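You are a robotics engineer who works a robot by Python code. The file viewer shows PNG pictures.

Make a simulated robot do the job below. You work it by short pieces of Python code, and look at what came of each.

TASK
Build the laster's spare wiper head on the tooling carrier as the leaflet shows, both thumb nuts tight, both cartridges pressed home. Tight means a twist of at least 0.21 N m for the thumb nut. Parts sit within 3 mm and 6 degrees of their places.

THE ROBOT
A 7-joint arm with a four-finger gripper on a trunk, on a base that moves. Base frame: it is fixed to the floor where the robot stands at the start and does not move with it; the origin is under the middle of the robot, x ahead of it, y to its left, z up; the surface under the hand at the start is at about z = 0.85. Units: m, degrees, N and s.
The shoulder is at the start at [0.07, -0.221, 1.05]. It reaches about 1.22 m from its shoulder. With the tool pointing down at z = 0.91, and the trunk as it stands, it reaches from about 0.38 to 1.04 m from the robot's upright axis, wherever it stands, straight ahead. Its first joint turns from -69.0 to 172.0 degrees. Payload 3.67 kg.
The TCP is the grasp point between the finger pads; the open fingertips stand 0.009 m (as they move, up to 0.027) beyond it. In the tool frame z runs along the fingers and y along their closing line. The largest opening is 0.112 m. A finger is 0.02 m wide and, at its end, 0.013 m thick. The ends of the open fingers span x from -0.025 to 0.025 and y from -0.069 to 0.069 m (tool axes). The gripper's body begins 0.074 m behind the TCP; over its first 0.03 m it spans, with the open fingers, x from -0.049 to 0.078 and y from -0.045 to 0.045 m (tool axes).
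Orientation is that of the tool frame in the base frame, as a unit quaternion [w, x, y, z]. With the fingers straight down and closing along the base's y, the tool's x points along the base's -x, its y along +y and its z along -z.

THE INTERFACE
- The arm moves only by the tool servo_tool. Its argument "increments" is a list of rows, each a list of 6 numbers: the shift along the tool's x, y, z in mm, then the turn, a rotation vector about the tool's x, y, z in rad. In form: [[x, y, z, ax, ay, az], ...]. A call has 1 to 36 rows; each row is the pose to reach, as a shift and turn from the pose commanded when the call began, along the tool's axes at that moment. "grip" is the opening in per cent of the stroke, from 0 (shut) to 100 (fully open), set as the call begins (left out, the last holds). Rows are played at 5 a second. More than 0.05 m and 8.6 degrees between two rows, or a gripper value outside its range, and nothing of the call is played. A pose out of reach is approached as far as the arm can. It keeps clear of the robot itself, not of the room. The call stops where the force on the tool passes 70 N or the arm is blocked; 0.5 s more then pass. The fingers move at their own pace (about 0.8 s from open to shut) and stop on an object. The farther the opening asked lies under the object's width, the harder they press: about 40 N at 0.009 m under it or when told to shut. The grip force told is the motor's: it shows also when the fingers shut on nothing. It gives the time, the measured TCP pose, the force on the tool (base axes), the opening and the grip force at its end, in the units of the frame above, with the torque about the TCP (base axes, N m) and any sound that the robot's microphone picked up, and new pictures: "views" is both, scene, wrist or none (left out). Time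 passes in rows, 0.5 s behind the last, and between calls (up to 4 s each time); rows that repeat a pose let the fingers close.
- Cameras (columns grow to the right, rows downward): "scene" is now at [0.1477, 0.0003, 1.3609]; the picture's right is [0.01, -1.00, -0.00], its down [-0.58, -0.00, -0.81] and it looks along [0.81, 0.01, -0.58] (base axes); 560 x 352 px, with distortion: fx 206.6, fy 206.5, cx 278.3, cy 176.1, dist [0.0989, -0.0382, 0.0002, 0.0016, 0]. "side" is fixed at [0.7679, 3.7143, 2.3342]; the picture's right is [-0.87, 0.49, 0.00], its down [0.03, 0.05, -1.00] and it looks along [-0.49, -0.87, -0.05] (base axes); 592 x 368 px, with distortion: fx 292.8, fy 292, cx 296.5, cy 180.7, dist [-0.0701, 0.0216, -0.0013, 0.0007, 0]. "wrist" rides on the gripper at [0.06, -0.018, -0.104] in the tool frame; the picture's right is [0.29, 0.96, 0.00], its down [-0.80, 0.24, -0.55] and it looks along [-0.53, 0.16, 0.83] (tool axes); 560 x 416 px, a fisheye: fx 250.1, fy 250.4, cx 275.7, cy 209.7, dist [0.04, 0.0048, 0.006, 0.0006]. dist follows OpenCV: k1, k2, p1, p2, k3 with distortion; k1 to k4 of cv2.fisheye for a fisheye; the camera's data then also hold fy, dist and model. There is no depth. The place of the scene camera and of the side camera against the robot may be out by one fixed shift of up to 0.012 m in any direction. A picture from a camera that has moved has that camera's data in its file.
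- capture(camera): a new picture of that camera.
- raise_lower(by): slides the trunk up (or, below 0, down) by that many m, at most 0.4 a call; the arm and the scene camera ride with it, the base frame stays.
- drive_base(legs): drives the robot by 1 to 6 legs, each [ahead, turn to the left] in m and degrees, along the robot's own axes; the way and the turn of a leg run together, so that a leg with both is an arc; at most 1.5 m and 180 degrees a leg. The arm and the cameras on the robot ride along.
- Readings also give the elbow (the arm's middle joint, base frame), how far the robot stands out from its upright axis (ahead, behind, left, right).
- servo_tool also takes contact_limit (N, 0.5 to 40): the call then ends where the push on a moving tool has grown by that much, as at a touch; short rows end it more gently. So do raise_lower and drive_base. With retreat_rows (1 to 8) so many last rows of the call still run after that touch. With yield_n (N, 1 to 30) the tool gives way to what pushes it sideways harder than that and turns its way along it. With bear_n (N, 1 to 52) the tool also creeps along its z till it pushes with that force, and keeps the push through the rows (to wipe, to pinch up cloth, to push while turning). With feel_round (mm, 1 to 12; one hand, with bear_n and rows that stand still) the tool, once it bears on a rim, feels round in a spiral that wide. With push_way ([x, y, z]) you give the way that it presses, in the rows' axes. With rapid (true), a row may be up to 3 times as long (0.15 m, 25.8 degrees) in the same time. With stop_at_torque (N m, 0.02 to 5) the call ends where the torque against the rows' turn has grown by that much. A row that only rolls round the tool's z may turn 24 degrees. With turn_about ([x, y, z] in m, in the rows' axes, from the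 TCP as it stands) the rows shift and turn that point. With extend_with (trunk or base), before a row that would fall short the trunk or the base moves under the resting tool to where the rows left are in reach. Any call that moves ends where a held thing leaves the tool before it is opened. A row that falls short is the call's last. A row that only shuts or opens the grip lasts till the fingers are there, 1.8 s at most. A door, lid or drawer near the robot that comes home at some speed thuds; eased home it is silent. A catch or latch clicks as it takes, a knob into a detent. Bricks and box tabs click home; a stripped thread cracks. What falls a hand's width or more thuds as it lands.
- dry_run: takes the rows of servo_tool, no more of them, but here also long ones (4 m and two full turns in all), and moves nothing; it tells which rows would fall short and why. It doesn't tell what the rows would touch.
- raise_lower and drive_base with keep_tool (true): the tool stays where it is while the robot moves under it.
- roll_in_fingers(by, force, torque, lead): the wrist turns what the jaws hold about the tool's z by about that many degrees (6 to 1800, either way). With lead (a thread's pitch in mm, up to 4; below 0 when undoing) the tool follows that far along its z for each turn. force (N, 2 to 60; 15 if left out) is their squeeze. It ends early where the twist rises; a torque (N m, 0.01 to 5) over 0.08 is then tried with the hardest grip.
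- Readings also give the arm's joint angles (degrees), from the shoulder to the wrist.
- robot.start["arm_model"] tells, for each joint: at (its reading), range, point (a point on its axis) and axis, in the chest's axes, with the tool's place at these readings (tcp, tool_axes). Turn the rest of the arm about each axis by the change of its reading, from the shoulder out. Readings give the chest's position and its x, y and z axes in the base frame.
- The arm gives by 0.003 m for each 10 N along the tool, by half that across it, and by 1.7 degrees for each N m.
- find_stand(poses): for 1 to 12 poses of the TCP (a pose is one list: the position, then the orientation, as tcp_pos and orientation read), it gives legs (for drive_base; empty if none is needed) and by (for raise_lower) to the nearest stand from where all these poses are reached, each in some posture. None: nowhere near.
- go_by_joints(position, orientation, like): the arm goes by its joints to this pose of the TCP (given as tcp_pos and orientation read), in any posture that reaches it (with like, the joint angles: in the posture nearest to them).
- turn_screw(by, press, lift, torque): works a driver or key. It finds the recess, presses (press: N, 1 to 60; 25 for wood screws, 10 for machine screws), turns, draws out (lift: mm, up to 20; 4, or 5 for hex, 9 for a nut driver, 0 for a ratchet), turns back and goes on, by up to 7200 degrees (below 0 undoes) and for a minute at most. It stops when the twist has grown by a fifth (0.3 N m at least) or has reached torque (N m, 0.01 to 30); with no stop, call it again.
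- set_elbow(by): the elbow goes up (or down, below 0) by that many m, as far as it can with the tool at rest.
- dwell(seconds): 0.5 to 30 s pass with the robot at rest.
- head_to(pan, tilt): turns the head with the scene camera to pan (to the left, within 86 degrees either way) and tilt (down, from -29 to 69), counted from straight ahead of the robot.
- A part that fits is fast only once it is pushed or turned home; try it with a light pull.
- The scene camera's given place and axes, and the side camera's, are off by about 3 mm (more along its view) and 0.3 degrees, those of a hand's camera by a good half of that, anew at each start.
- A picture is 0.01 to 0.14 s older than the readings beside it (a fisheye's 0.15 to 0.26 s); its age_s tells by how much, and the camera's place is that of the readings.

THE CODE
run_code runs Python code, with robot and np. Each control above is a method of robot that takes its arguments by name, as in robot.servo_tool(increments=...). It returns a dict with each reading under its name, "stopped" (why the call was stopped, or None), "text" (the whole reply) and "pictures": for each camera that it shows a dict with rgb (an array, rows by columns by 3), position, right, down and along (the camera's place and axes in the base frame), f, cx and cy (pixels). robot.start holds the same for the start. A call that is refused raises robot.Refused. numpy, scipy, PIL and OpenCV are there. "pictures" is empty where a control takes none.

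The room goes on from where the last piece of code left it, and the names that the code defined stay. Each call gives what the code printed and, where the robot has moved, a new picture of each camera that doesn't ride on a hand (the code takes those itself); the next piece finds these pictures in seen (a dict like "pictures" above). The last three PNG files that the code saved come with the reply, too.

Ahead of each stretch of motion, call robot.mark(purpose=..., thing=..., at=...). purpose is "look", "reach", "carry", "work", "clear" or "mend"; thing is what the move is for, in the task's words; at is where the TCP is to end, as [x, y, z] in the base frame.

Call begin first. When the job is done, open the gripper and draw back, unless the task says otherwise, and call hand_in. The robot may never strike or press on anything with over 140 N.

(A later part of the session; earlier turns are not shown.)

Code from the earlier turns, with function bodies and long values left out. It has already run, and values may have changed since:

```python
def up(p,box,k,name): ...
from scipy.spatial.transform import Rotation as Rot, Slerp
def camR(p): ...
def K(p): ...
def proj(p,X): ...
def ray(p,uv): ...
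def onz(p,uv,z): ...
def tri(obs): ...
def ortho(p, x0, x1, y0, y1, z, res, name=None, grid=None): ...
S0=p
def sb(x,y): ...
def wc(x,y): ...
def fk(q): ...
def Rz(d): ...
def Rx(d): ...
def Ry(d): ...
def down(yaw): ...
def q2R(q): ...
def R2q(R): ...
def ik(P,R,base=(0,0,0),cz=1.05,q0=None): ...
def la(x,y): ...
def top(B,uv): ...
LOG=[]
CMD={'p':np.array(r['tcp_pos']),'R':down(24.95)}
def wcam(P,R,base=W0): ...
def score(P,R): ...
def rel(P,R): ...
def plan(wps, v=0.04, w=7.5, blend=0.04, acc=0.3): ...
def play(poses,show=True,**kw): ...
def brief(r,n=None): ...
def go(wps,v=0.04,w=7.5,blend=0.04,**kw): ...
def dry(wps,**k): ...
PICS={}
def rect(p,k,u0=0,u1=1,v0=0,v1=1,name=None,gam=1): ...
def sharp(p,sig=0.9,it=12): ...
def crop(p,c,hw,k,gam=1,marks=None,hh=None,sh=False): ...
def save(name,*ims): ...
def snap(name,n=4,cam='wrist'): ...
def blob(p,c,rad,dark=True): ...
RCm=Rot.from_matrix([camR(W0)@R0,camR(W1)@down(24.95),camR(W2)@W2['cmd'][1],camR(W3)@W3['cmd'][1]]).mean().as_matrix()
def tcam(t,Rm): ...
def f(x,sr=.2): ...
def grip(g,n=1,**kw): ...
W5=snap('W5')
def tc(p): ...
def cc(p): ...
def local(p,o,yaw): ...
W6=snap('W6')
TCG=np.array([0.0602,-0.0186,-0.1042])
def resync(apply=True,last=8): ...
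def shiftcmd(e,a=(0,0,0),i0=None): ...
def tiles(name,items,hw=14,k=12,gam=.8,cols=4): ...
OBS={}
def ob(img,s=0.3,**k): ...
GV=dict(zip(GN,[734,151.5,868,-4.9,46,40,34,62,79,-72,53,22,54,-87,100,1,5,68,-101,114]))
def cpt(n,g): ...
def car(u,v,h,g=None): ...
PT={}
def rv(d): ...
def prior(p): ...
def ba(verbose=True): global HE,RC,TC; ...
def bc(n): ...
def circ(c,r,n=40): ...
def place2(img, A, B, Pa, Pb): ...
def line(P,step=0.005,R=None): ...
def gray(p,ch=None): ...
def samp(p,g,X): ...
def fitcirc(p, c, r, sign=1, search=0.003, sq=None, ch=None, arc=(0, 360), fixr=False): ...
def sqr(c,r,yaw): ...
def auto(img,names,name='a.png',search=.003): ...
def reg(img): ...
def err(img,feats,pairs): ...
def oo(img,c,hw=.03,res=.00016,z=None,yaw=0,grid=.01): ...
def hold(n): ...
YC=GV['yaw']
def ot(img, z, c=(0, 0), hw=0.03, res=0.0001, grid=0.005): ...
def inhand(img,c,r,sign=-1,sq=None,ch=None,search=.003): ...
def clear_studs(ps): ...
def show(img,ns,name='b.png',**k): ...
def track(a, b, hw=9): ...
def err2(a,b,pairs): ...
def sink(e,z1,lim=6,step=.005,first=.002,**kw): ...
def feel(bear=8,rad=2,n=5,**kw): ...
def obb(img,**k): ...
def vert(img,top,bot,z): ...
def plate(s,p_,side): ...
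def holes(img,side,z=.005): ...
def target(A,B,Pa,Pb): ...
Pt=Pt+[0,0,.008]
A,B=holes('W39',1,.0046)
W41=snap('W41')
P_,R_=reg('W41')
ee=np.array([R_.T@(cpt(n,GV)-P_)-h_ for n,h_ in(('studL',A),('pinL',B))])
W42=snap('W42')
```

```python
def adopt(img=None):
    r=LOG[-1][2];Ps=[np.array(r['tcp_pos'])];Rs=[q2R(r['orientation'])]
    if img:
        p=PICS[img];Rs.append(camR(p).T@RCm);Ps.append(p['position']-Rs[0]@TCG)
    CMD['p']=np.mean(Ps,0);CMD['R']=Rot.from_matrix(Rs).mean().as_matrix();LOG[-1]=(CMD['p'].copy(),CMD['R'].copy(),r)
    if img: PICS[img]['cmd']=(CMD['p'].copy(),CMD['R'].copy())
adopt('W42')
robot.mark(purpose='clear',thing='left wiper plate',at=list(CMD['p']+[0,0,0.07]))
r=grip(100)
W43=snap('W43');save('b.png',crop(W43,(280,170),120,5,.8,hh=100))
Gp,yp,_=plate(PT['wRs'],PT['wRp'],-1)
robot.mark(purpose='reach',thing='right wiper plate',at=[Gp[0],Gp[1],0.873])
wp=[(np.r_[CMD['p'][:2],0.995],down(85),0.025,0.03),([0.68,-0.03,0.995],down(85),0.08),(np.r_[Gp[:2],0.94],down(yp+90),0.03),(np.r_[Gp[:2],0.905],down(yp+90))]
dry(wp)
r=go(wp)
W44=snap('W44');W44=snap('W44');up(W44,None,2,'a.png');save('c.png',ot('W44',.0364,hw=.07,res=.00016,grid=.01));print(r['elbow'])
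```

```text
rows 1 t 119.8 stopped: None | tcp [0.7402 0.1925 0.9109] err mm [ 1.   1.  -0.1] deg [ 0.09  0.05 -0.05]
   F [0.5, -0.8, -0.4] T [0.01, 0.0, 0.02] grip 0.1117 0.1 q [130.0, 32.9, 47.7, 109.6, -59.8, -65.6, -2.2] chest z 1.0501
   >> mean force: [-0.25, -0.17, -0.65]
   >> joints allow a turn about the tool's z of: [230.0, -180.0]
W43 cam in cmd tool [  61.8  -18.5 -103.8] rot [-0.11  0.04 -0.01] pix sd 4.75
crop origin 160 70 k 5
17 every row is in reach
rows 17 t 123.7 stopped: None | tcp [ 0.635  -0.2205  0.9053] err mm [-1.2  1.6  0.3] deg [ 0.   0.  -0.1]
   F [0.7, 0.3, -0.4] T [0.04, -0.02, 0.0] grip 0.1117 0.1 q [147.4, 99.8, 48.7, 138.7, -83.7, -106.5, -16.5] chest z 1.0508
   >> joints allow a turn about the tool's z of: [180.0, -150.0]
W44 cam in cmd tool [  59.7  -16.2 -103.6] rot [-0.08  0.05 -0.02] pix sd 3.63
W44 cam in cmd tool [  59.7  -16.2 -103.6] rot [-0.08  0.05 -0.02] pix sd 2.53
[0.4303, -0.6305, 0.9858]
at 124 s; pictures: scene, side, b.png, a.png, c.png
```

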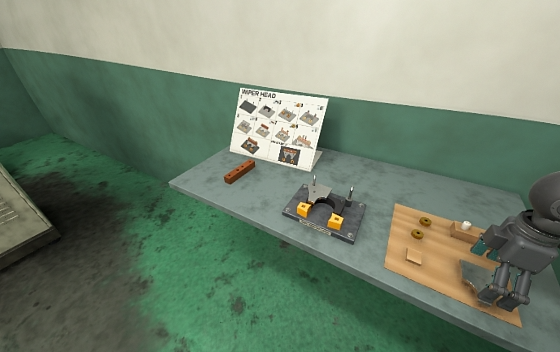

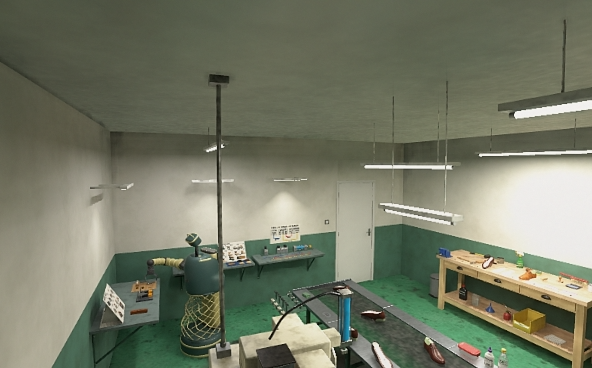

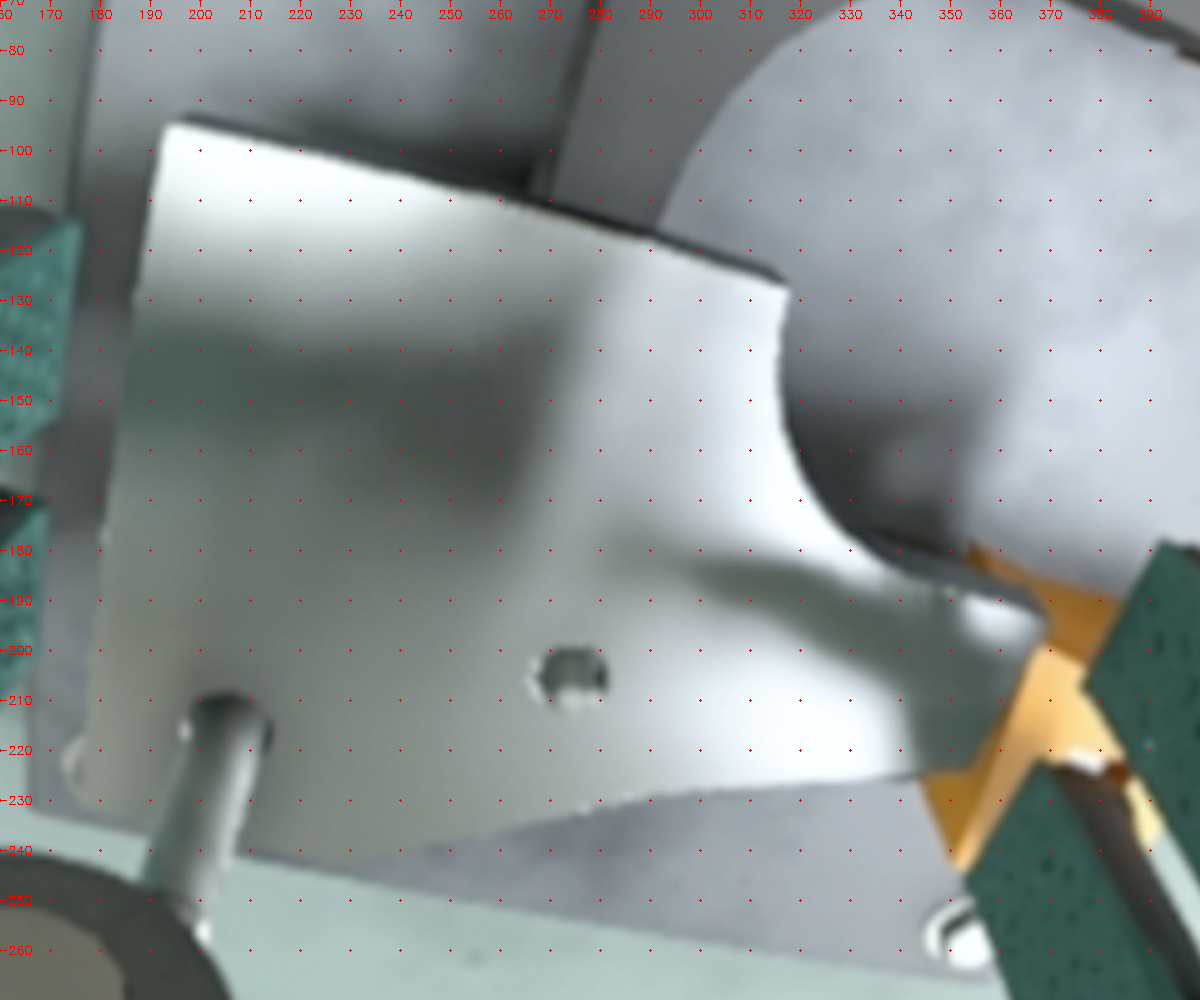

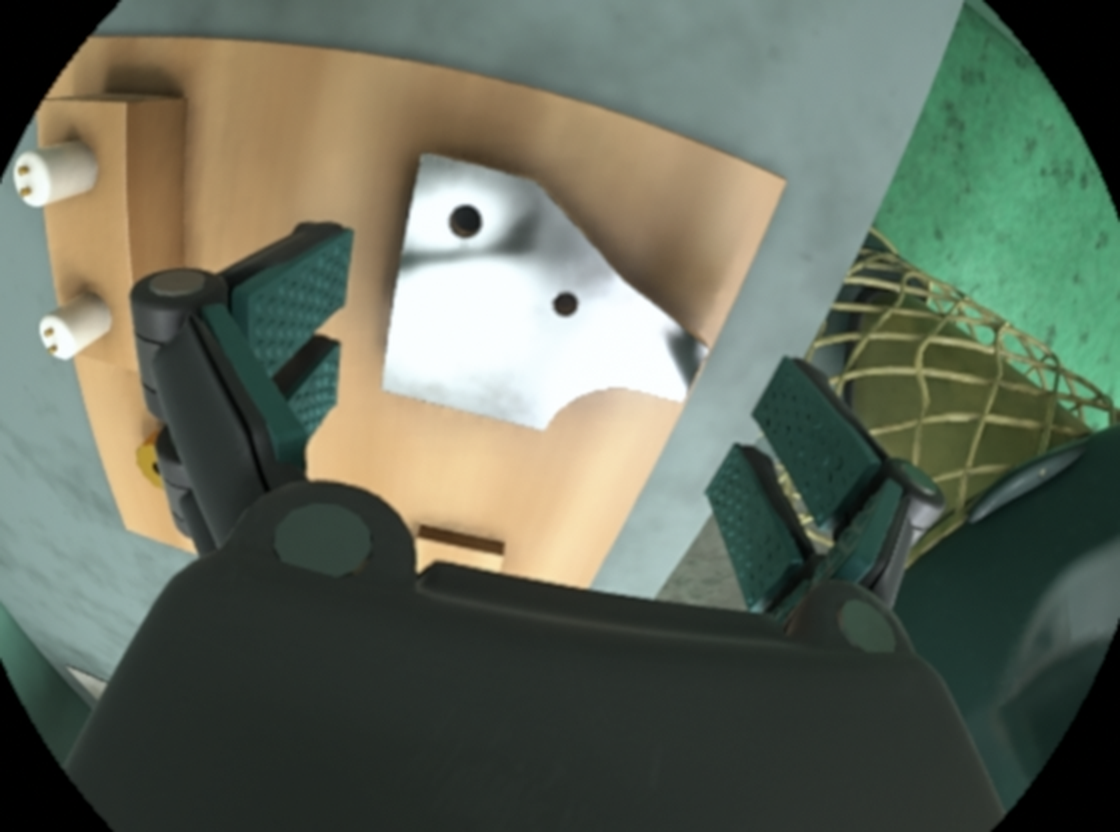

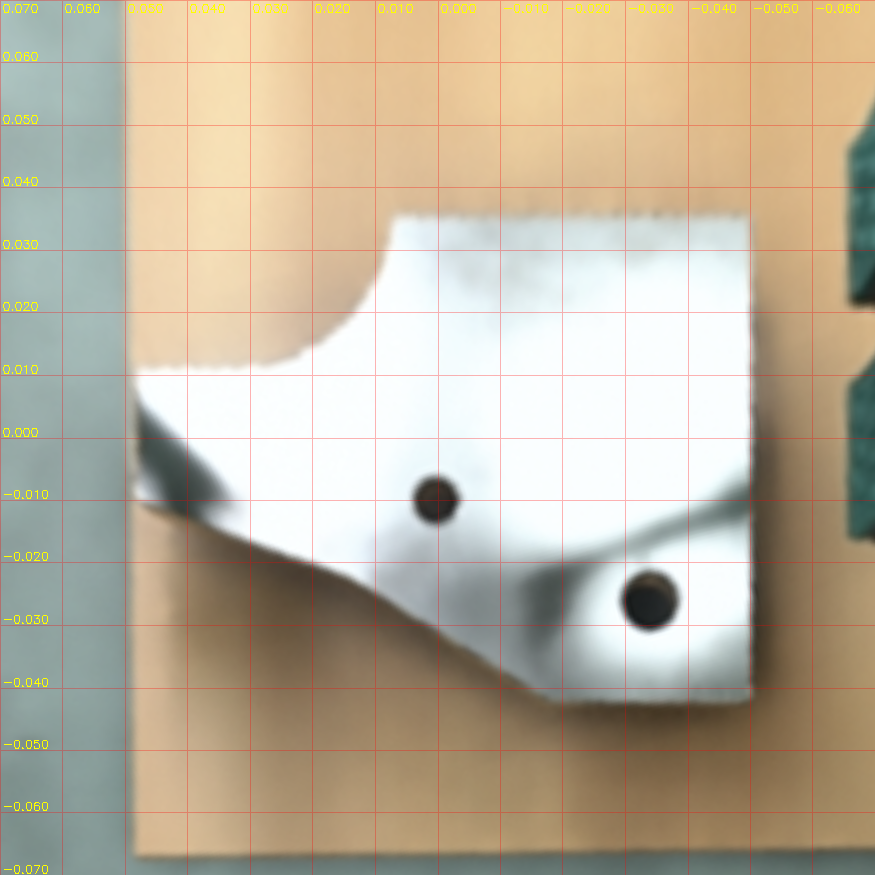

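```python
SD=snap('SD44',4,'side');SD0=robot.start['pictures']['side']
el=np.array(r['elbow'])
save('a.png',crop(SD,(175,275),60,10,.7,marks=[el,np.array([onz(S0,(497,320),z) for z in(.8,.85,.9,.95)]),onz(S0,(497,320),.85)],hh=40))
save('b.png',crop(SD0,(175,275),60,10,.7,hh=40))
print(tri([(S0,(497,320)),(SD0,(172,275))]))
```

```text
crop origin 115 235 k 10
crop origin 115 235 k 10
(array([ 0.36  , -0.4743,  0.8256]), [array([-0.  , -0.12]), array([0.02, 0.01])])
at 124 s; pictures: a.png, b.png
```

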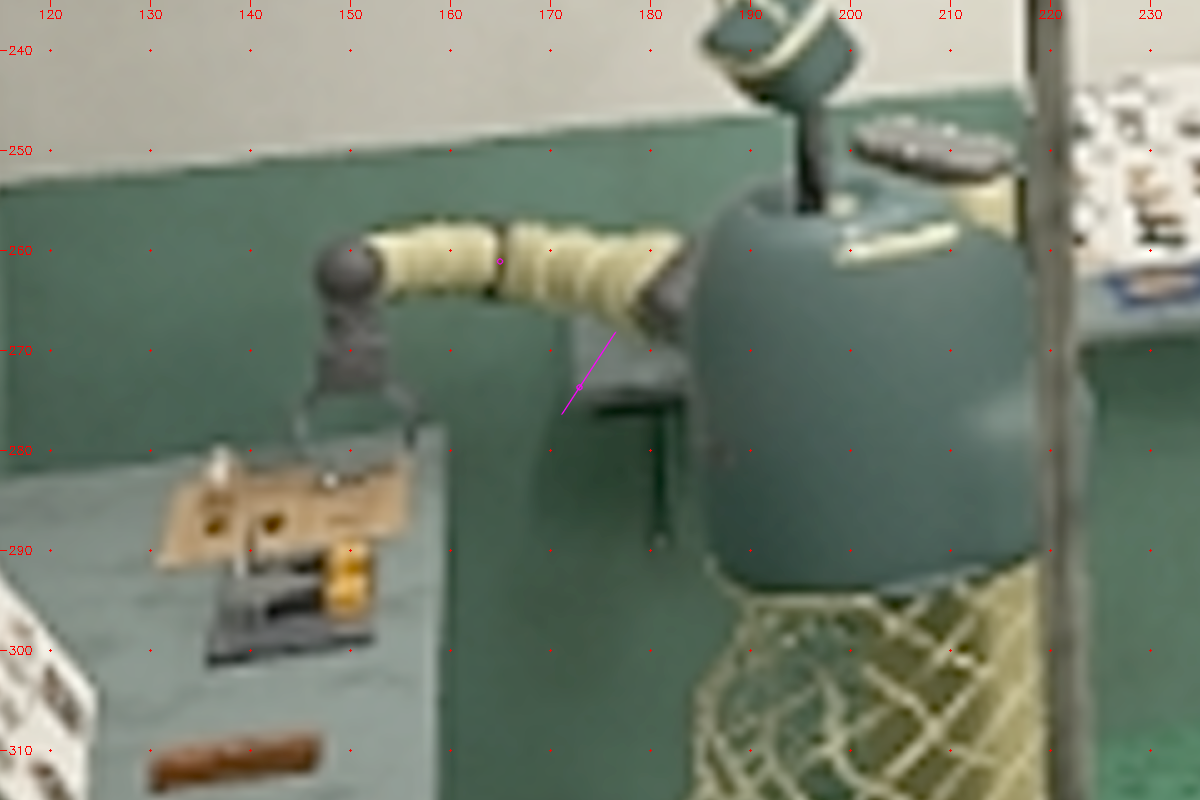

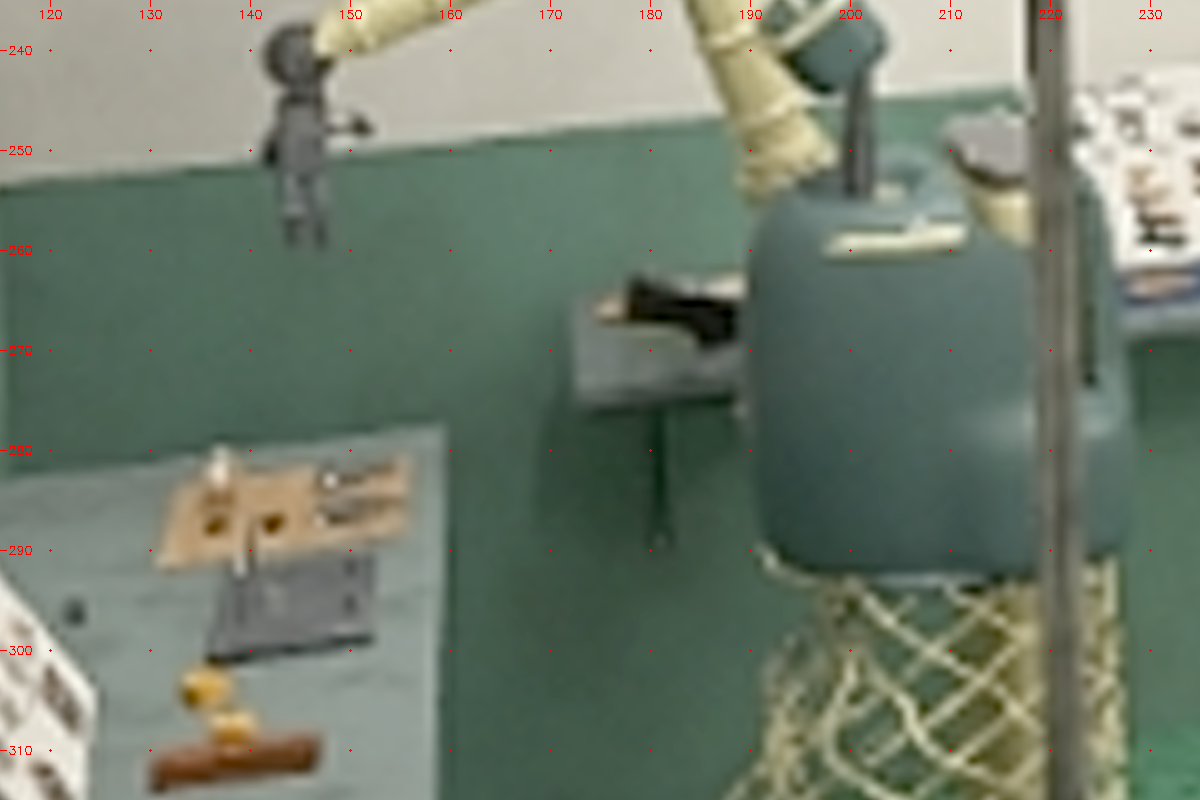

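```python
auto('W44',['wRs','wRp'],None);P_,R_=reg('W44');e=R_.T@(Gp-P_);print(e)
G=CMD['p']+CMD['R']@np.r_[e[:2]*.7,0];G[2]=0.8732-(P_-CMD['p'])[2]*.6
r=go([(G,down(yp+90))],v=0.02);print(r['elbow'])
r=grip(0);assert .096<r['grip_width']<.1
snap('W45',2);A0,B0=holes('W45',-1,.0046);print(np.linalg.norm(A0-B0))
Pt,Rt,yw=target(A0,B0,cpt('studR',GV),cpt('pinR',GV));Pt=Pt+[0,0,.008];print(Pt,yw);assert abs(yw-85.2)<1.5
robot.mark(purpose='carry',thing='right wiper plate',at=[Pt[0],Pt[1],0.911])
wp=[(np.r_[CMD['p'][:2],0.94],CMD['R'],0.04,0.025),([0.69,-0.03,0.995],Rt,0.06),(Pt+[0,0,0.035],Rt,0.025),(Pt+[0,0,0.004],Rt,None,0.02)]
r=go(wp,v=0.035)
W46=snap('W46');up(W46,None,2,'a.png');A,B=holes('W46',-1,.0046);save('b.png',ot('W46',.0046,hw=.07,res=.00016,grid=.01))
auto('W46',['washNR','washFR'],'c.png',search=.0025);P_,R_=reg('W46')
ee=np.array([R_.T@(cpt(n,GV)-P_)-h_ for n,h_ in(('studR',A),('pinR',B))]);print(ee*1000)
```

```text
wRs [-0.04  1.23] r 4.66 res 0.12 con 99 
  wRp [-0.43  1.19] r 3.66 res 0.11 con 86 
W44 n 2 vs cmd [-0.92 -0.26 -0.56] [ 0.01  0.01 -0.02] max res 0.9
[-0.0003 -0.0009  0.0358]
rows 5 t 125.0 stopped: None | tcp [ 0.6372 -0.2215  0.8719] err mm [ 0.3  0.4 -1.6] deg [ 0.   0.  -0.1]
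   F [0.7, 1.1, -0.1] T [-0.01, 0.01, 0.02] grip 0.1117 0.1 q [145.1, 101.2, 46.4, 139.1, -87.7, -104.2, -17.5] chest z 1.0506
   >> joints allow a turn about the tool's z of: [190.0, -150.0]
[0.4189, -0.6342, 0.9744]
rows 1 t 126.1 stopped: None | tcp [ 0.6362 -0.2222  0.8718] err mm [-0.7 -0.3 -1.7] deg [ 0.09  0.24 -0.02]
   F [-1.2, 0.3, 0.7] T [-0.01, 0.07, -0.06] grip 0.0976 40.1 q [145.1, 101.2, 46.5, 139.0, -87.5, -104.2, -17.6] chest z 1.0506
   >> mean force: [-0.48, -0.03, 1.04]
   >> joints allow a turn about the tool's z of: [190.0, -150.0]
W45 cam in cmd tool [  62.   -18.  -102.1] rot [-0.38  0.06  0.11] pix sd 2.01
  in hand [ 24.71 -33.34   4.6 ] r 4.78 res 0.12 con 47
  in hand [8.79 1.51 4.6 ] r 3.78 res 0.08 con 84
0.03831049236660127
[0.7337 0.1169 0.9617] 84.28383305258744
rows 17 t 130.0 stopped: None | tcp [0.734  0.1182 0.9639] err mm [ 0.3  1.3 -1.8] deg [0.17 0.15 0.12]
   F [0.8, 0.2, -2.9] T [0.0, 0.06, -0.02] grip 0.0976 40.1 q [131.5, 45.0, 54.6, 115.7, -65.5, -75.4, -1.1] chest z 1.0491
   >> joints allow a turn about the tool's z of: [240.0, -170.0]
W46 cam in cmd tool [  60.2  -18.  -100.9] rot [-0.23 -0.03 -0.11] pix sd 1.2
  in hand [ 25.2  -33.34   4.6 ] r 4.72 res 0.19 con 27
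  in hand [8.91 1.55 4.6 ] r 3.76 res 0.27 con 44
  washNR [0.32 0.61] r 7.59 res 0.09 con 46 
  washFR [-0.02  0.49] r 7.64 res 0.09 con 56 
W46 n 2 vs cmd [-0.34  0.1  -1.42] [0.08 0.12 0.12] max res 0.5
[[-0.3378 -0.3284 10.4726]
 [ 0.3693 -1.2763 50.4543]]
at 130 s; pictures: scene, side, a.png, b.png, c.png
```

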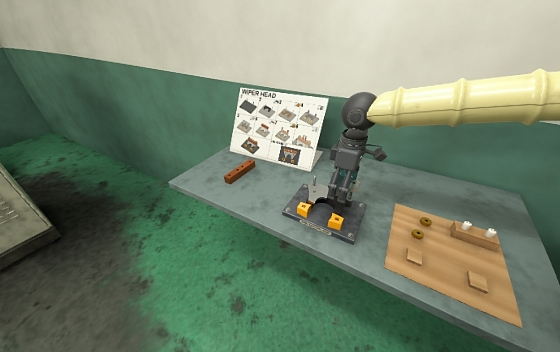

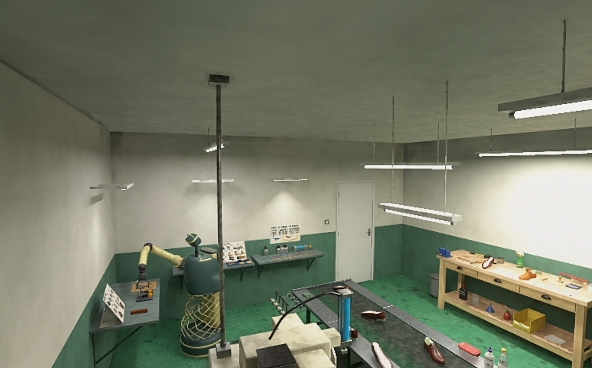

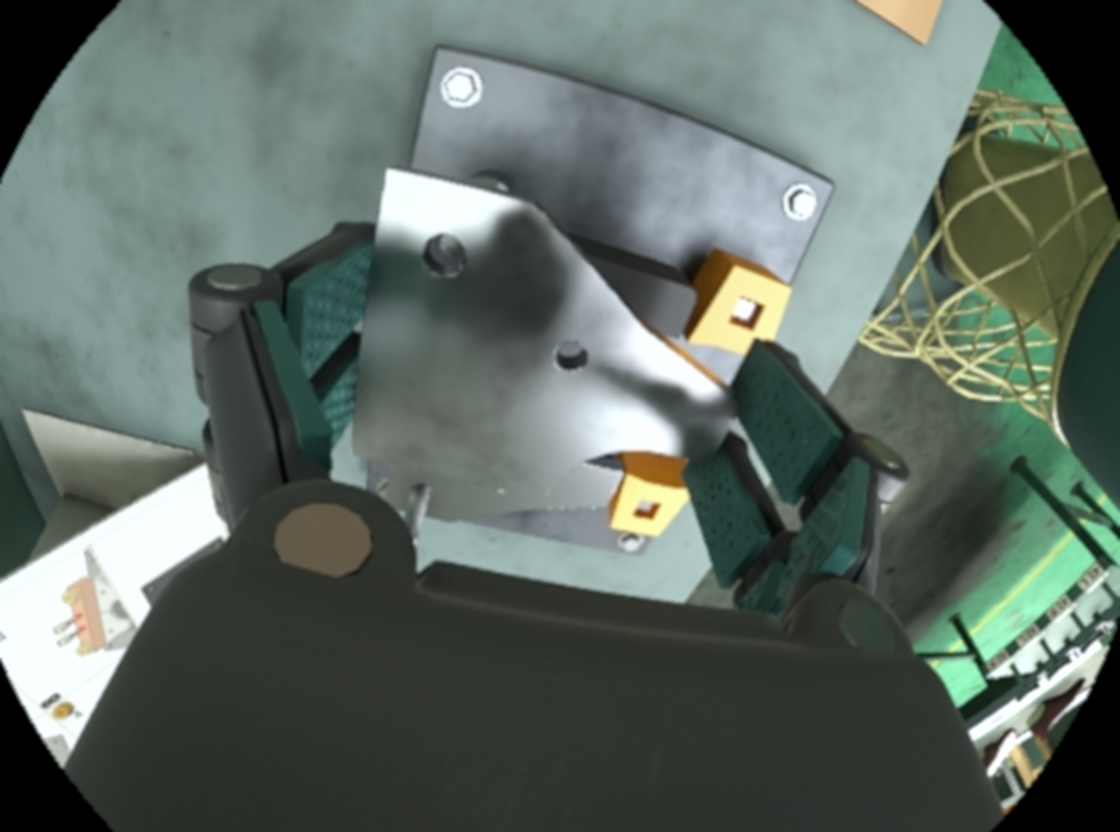

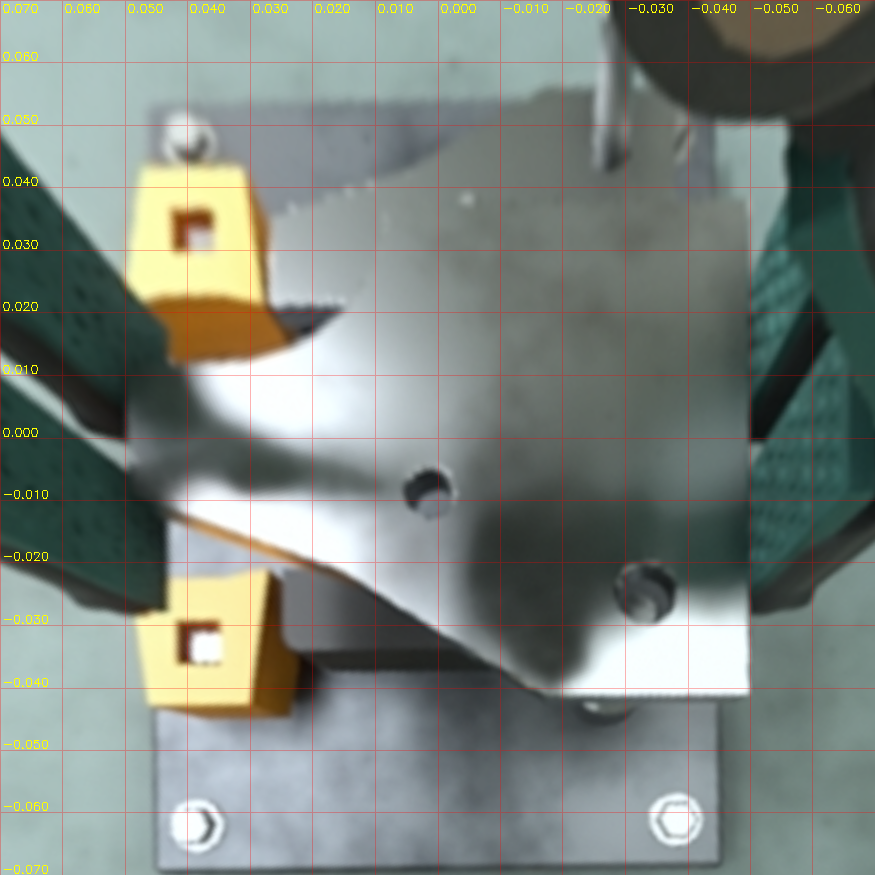

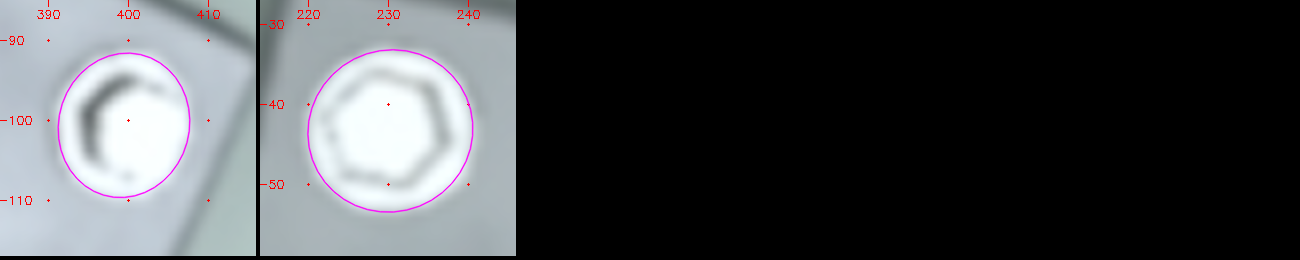

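```python
auto('W43',['pegR','pinR','washNR'],None,search=.003);reg('W43')
auto('W46',['pegR'],None,search=.0015);P_,R_=reg('W46')
c0=car(0,0,36)
save('a.png',ortho(local(bc('W43'),c0,YC),-.06,.06,-.02,.09,c0[2],.00012,None,.005))
A,B=holes('W46',-1,.003);print(np.linalg.norm(A-B))
ee=np.array([R_.T@(cpt(n,GV)-P_)-h_ for n,h_ in(('studR',A),('pinR',B))]);print(ee*1000)
save('b.png',ot('W46',.003,hw=.055,res=.00012,grid=.005))
p=tc(W46);tiles('c.png',[(p,proj(p,A),[circ(A,.0046),circ(R_.T@(cpt('studR',GV)-P_),.0031)]),(p,proj(p,B),[circ(B,.0037)])],k=16,cols=2)
```

```text
pegR [-0.86  0.23] r 3.65 res 0.03 con 92 
  pinR [-0.81 -0.08] r 1.71 res 0.06 con 92 
  washNR [-0.56  0.35] r 7.79 res 0.35 con 45 
W43 n 3 vs cmd [ 0.89 -0.15 -0.18] [0.02 0.07 0.08] max res 0.9
  pegR [-0.36  0.49] r 3.7 res 0.09 con 68 
W46 n 3 vs cmd [-0.31 -0.   -1.69] [0.08 0.12 0.13] max res 1.3
  in hand [ 25.7  -33.11   3.  ] r 4.65 res 0.19 con 27
  in hand [9.65 1.26 3.  ] r 3.71 res 0.28 con 44
0.03793783105933542
[[-0.9285 -0.5072 11.8036]
 [-0.4681 -0.9421 51.7848]]
at 130 s; pictures: a.png, b.png, c.png
```

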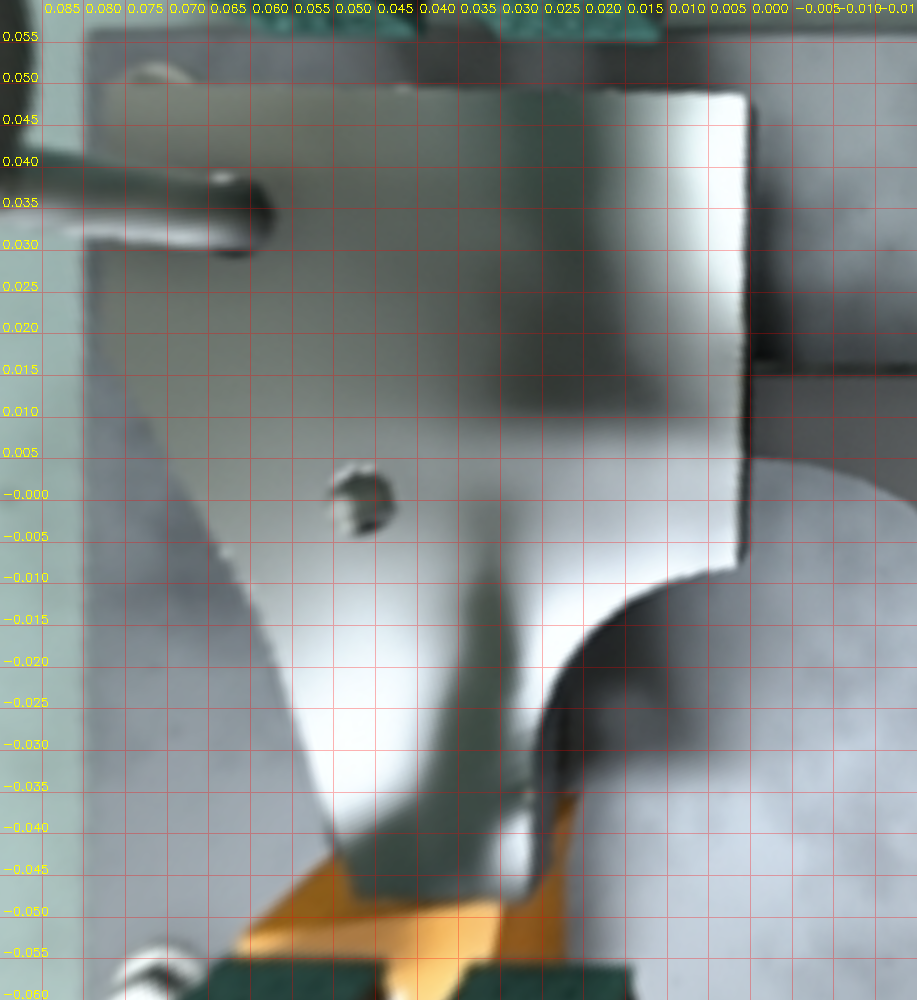

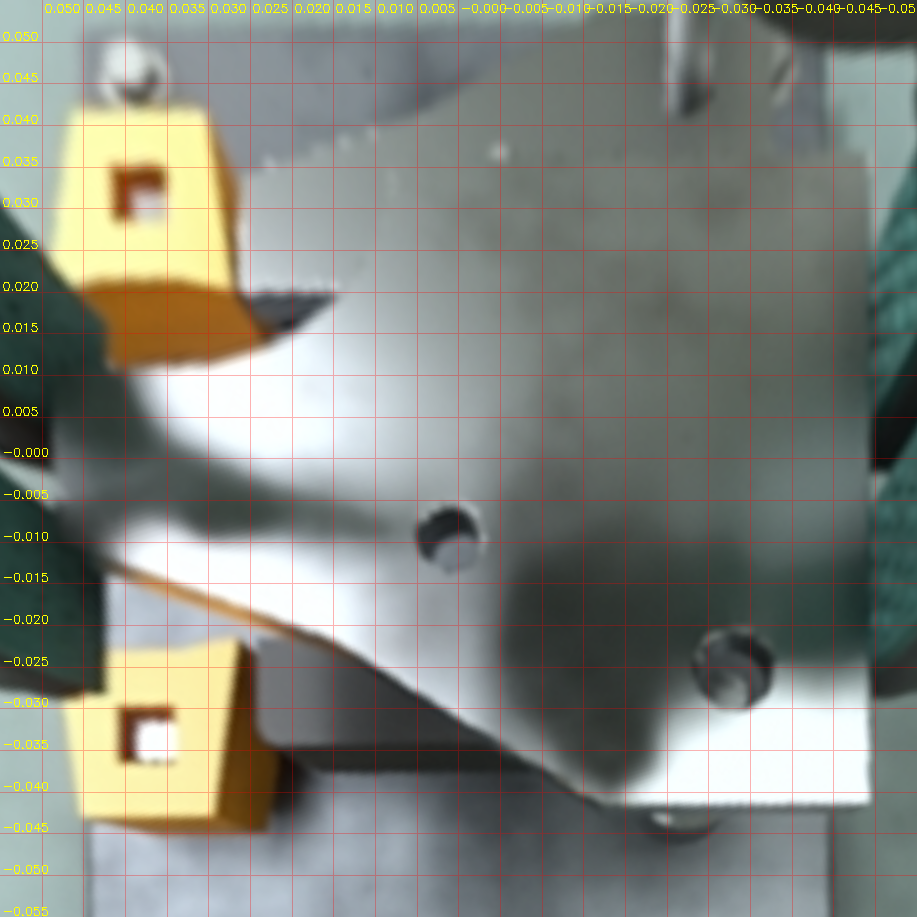

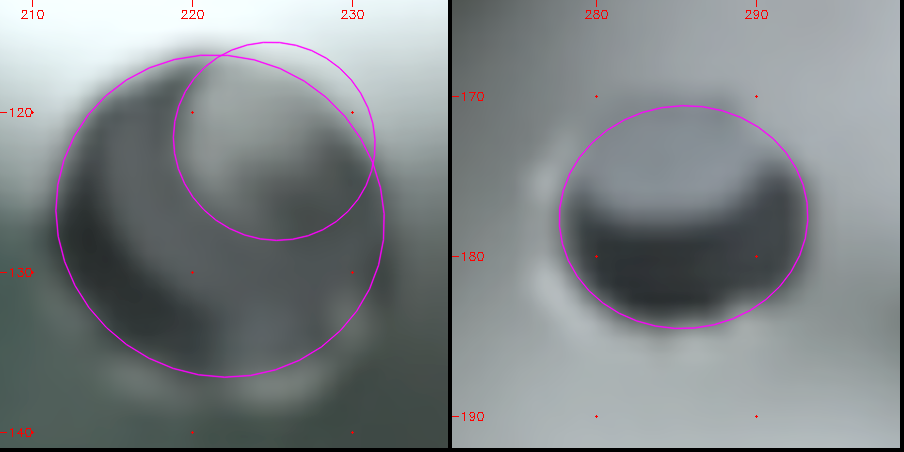

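```python
def sink2(e,dyaw,z1,lim=7,step=.004,first=.001):
    P1=CMD['p']+CMD['R']@np.r_[e[:2],first];R1=Rz(dyaw)@CMD['R']
    return play([(P1,R1)]+[(np.r_[P1[:2],z],R1) for z in np.linspace(P1[2],z1,int(np.ceil((P1[2]-z1)/step))+1)[1:]],contact_limit=lim)
r=sink2(np.array([-.0004,-.0002]),0.5,0.905)
W47=snap('W47');up(W47,None,2,'a.png');auto('W47',['washNR','washFR'],None,search=.0025);P_,R_=reg('W47')
ee=np.array([R_.T@(cpt(n,GV)-P_)-h_ for n,h_ in(('studR',A),('pinR',B))]);print(ee*1000)
```

```text
rows 16 t 132.1 stopped: stopped in row 8: the force on the tool changed by as much as was asked; the commanded pose now lies on the row's line, as far along as the tool got | tcp [0.7333 0.1171 0.945 ] err mm [-0.7 -0.2 -0. ] deg [ 0.32 -0.01 -0.05]
   F [0.8, 1.7, -3.7] T [0.04, 0.05, 0.07] grip 0.0976 39.9 q [130.2, 45.2, 54.1, 116.4, -67.2, -74.0, -0.7] chest z 1.048
   >> joints allow a turn about the tool's z of: [250.0, -170.0]
   >> stopped in row 8: the force on the tool changed by as much as was asked; the commanded pose now lies on the row's line, as far along as the tool got
W47 cam in cmd tool [  62.   -17.5 -101.3] rot [-0.1  -0.17  0.15] pix sd 2.44
  washNR [-0.5  -0.33] r 7.66 res 0.09 con 53 
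  washFR [-0.38  0.11] r 7.66 res 0.06 con 62 
W47 n 2 vs cmd [-0.21 -0.37 -0.91] [ 0.2  -0.01 -0.09] max res 0.7
[[-0.7643 -0.012  -8.1366]
 [-0.3736 -0.4378 31.8096]]
at 132 s; pictures: scene, side, a.png
```

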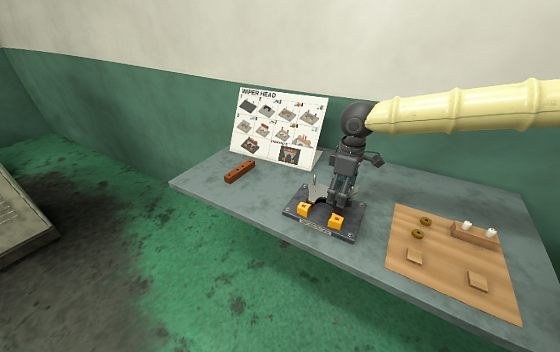

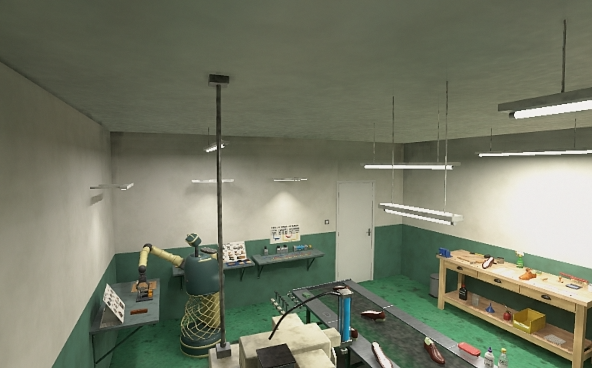

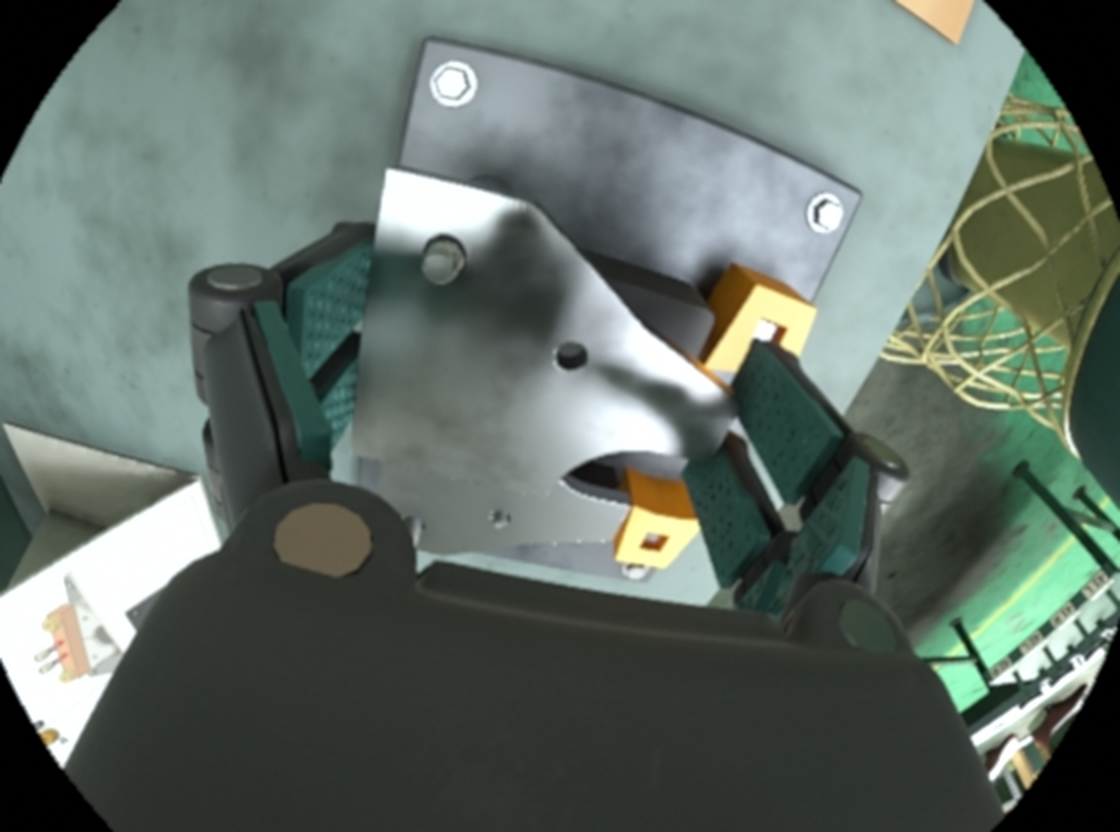

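```python
r=sink2(np.array([-.0006,-.0001]),0,0.904,first=.001,lim=8)
W48=snap('W48');up(W48,None,2,'a.png');auto('W48',['washNR','washFR'],None,search=.0025);P_,R_=reg('W48')
ee=np.array([R_.T@(cpt(n,GV)-P_)-h_ for n,h_ in(('studR',A),('pinR',B))]);print(ee*1000)
```

```text
rows 12 t 135.1 stopped: stopped in row 12: the force on the tool changed by as much as was asked; the commanded pose now lies on the row's line, as far along as the tool got | tcp [0.7338 0.1182 0.913 ] err mm [-0.3  0.3 -0. ] deg [0.2  0.8  0.11]
   F [-2.0, 1.4, -1.8] T [0.09, 0.38, -0.03] grip 0.098 39.5 q [128.6, 44.6, 52.2, 116.8, -68.4, -71.3, -0.6] chest z 1.0481
   >> joints allow a turn about the tool's z of: [250.0, -170.0]
   >> stopped in row 12: the force on the tool changed by as much as was asked; the commanded pose now lies on the row's line, as far along as the tool got
W48 cam in cmd tool [  62.   -17.9 -101.6] rot [-0.84 -0.01 -0.08] pix sd 6.04
  washNR [-0.09  0.27] r 7.6 res 0.1 con 60 
  washFR [0.44 0.14] r 7.62 res 0.06 con 71 
W48 n 2 vs cmd [-1.22 -0.54 -1.14] [0.13 0.53 0.1 ] max res 0.4
[[ -0.3444  -0.4672 -40.6251]
 [ -0.1484  -1.3183  -0.3976]]
at 135 s; pictures: scene, side, a.png
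```

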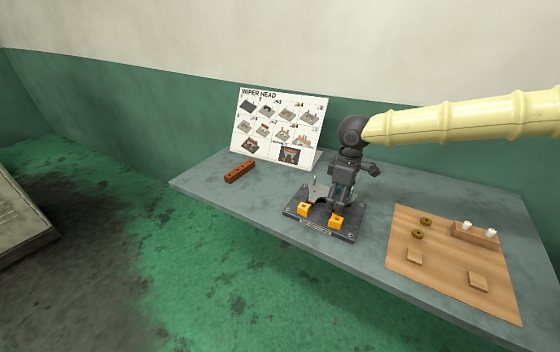

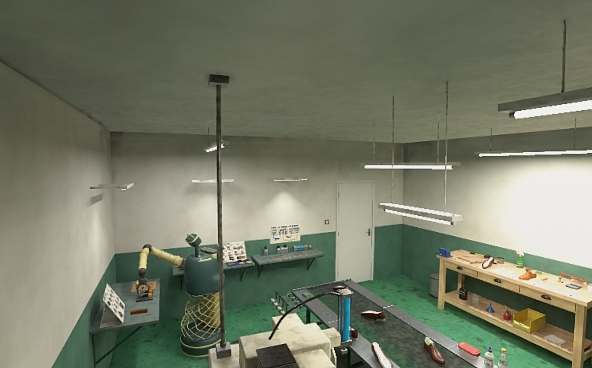

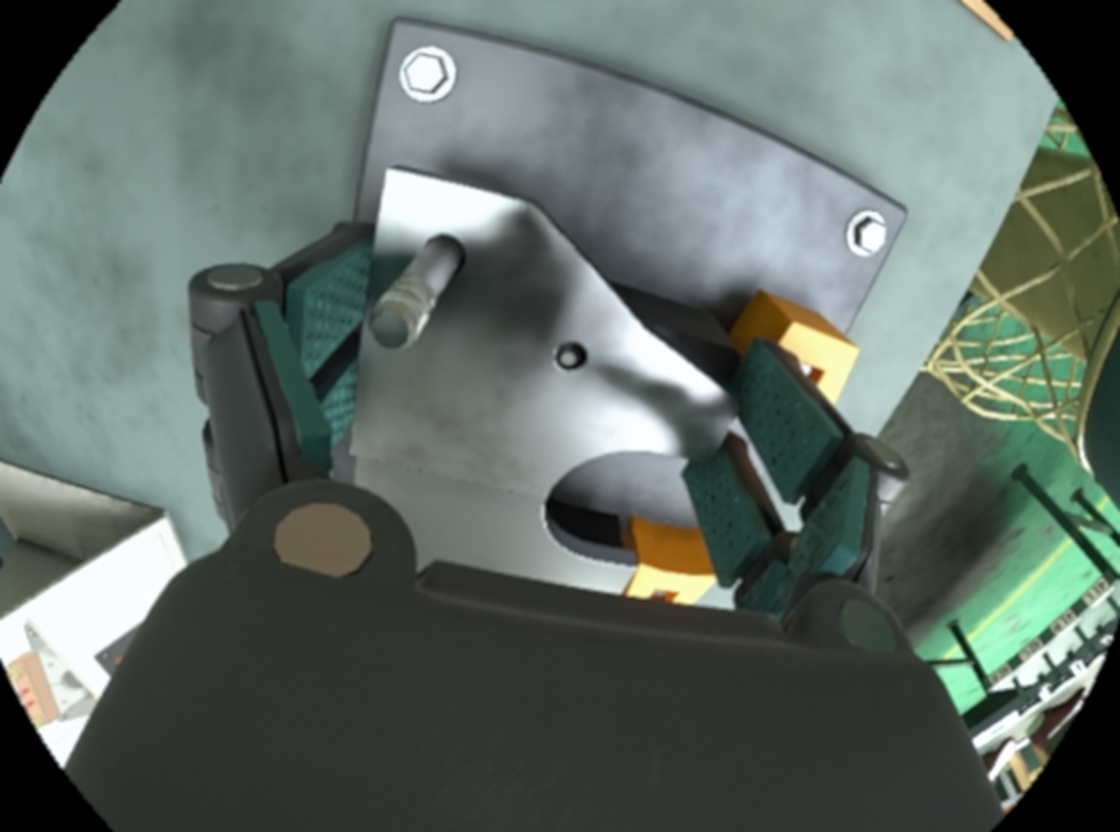

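```python
robot.mark(purpose='clear',thing='right wiper plate',at=list(CMD['p']+[0,0,0.07]))
r=grip(100)
W49=snap('W49');auto('W49',['washNR','washFR'],None,search=.0025);P_,R_=reg('W49')
save('a.png',ortho(local(bc('W49'),c0,YC),-.06,.06,-.09,.03,c0[2],.00012,None,.005))
for h_ in(34,36,38,40): print(h_,(Rz(-YC)@(onz(bc('W49'),(275,248),car(0,0,h_)[2])-car(0,0,0)))*1000)
up(W49,None,2,'b.png')
obb('W16',barFm=(494,483,9),barNm=(564,500,9));obb('W20',barF=(1012,226,7),barFm=(1015,101,9))
obb('W21',barN=(1028,531,4),barNm=(980,578,4),barFm=(950,607,4));obb('W28',barN=(930,521,5),barNm=(878,554,5))
for n,u in zip(('barF','barFm','barNm','barN'),[(476.3,276.2),(499.6,263.1),(514,255),(534.7,242.4)]): OBS[('W5',n)]=(blob(W5,u,4),.3)
ob('W6',barF=blob(W6,(519.5,269.5),4),barFm=blob(W6,(545.5,250.5),4))
ba(False);print({n:PT[n] for n in PT if n.startswith(('bar','nut'))})
```

```text
rows 1 t 135.8 stopped: None | tcp [0.7337 0.1169 0.9128] err mm [-0.4 -1.  -0.2] deg [0.09 0.24 0.11]
   F [-0.6, -0.3, 0.4] T [0.01, 0.0, 0.0] grip 0.1119 0.0 q [128.8, 44.6, 52.0, 117.0, -69.0, -71.2, -0.3] chest z 1.0481
   >> mean force: [-0.58, 0.53, -0.72]
   >> joints allow a turn about the tool's z of: [250.0, -170.0]
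W49 cam in cmd tool [  62.9  -19.2 -102.4] rot [-0.26 -0.05 -0.07] pix sd 3.19
  washNR [-0.21 -0.14] r 7.65 res 0.08 con 58 
  washFR [ 0.29 -0.31] r 7.59 res 0.06 con 72 
W49 n 2 vs cmd [-0.38 -0.96 -1.  ] [0.1  0.15 0.1 ] max res 0.3
34 [-9.831   3.2587 34.    ]
36 [-9.317   1.4936 36.    ]
38 [-8.8029 -0.2715 38.    ]
40 [-8.2889 -2.0367 40.    ]
W9 [ 1.05  0.53  0.59  0.   -0.09  0.01] vs cmd (array([ 1.7, -0.1, -0.7]), array([-0.13, -0.19, -0.11])) [('pinR', array([0.1, 0.8]))]
W49 [-0.15  0.26 -0.39  0.01 -0.    0.02] vs cmd (array([-0.4, -0.9, -1. ]), array([0.1 , 0.15, 0.1 ])) []
HE [-1.15  0.66  0.07  0.02 -0.1  -0.05 25.11  5.08  9.01 26.22 45.71  0.58] [0.17 0.16 0.67 0.05 0.04 0.04]
{'x': (735.86, 0.15), 'y': (153.61, 0.14), 'z': (869.18, 0.72), 'yaw': (-4.82, 0.05), 'pinv': (45.99, 0.11), 'pinh': (40.48, 0.49), 'studu': (33.9, 0.12), 'studv': (61.97, 0.1), 'studh': (79.97, 0.26), 'pegu': (-71.93, 0.13), 'pegv': (53.09, 0.09), 'pegh': (21.96, 0.27), 'sF': (53.99, 0.13), 'sN': (-85.94, 0.13), 'sv': (99.92, 0.1), 'wh': (1.42, 0.24), 'hh': (5.58, 0.25), 'cF': (67.0, 0.31), 'cN': (-99.15, 0.25), 'cv': (112.8, 0.23)}
{'nut1': array([ 0.7348, -0.1063,  0.8683]), 'nut2': array([ 0.7976, -0.1296,  0.8688]), 'barF': array([0.8478, 0.5211, 0.8785]), 'barFm': array([0.8012, 0.5281, 0.8787]), 'barN': array([0.725 , 0.5394, 0.879 ]), 'barNm': array([0.7717, 0.5329, 0.8786])}
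at 136 s; pictures: scene, side, a.png, b.png
```

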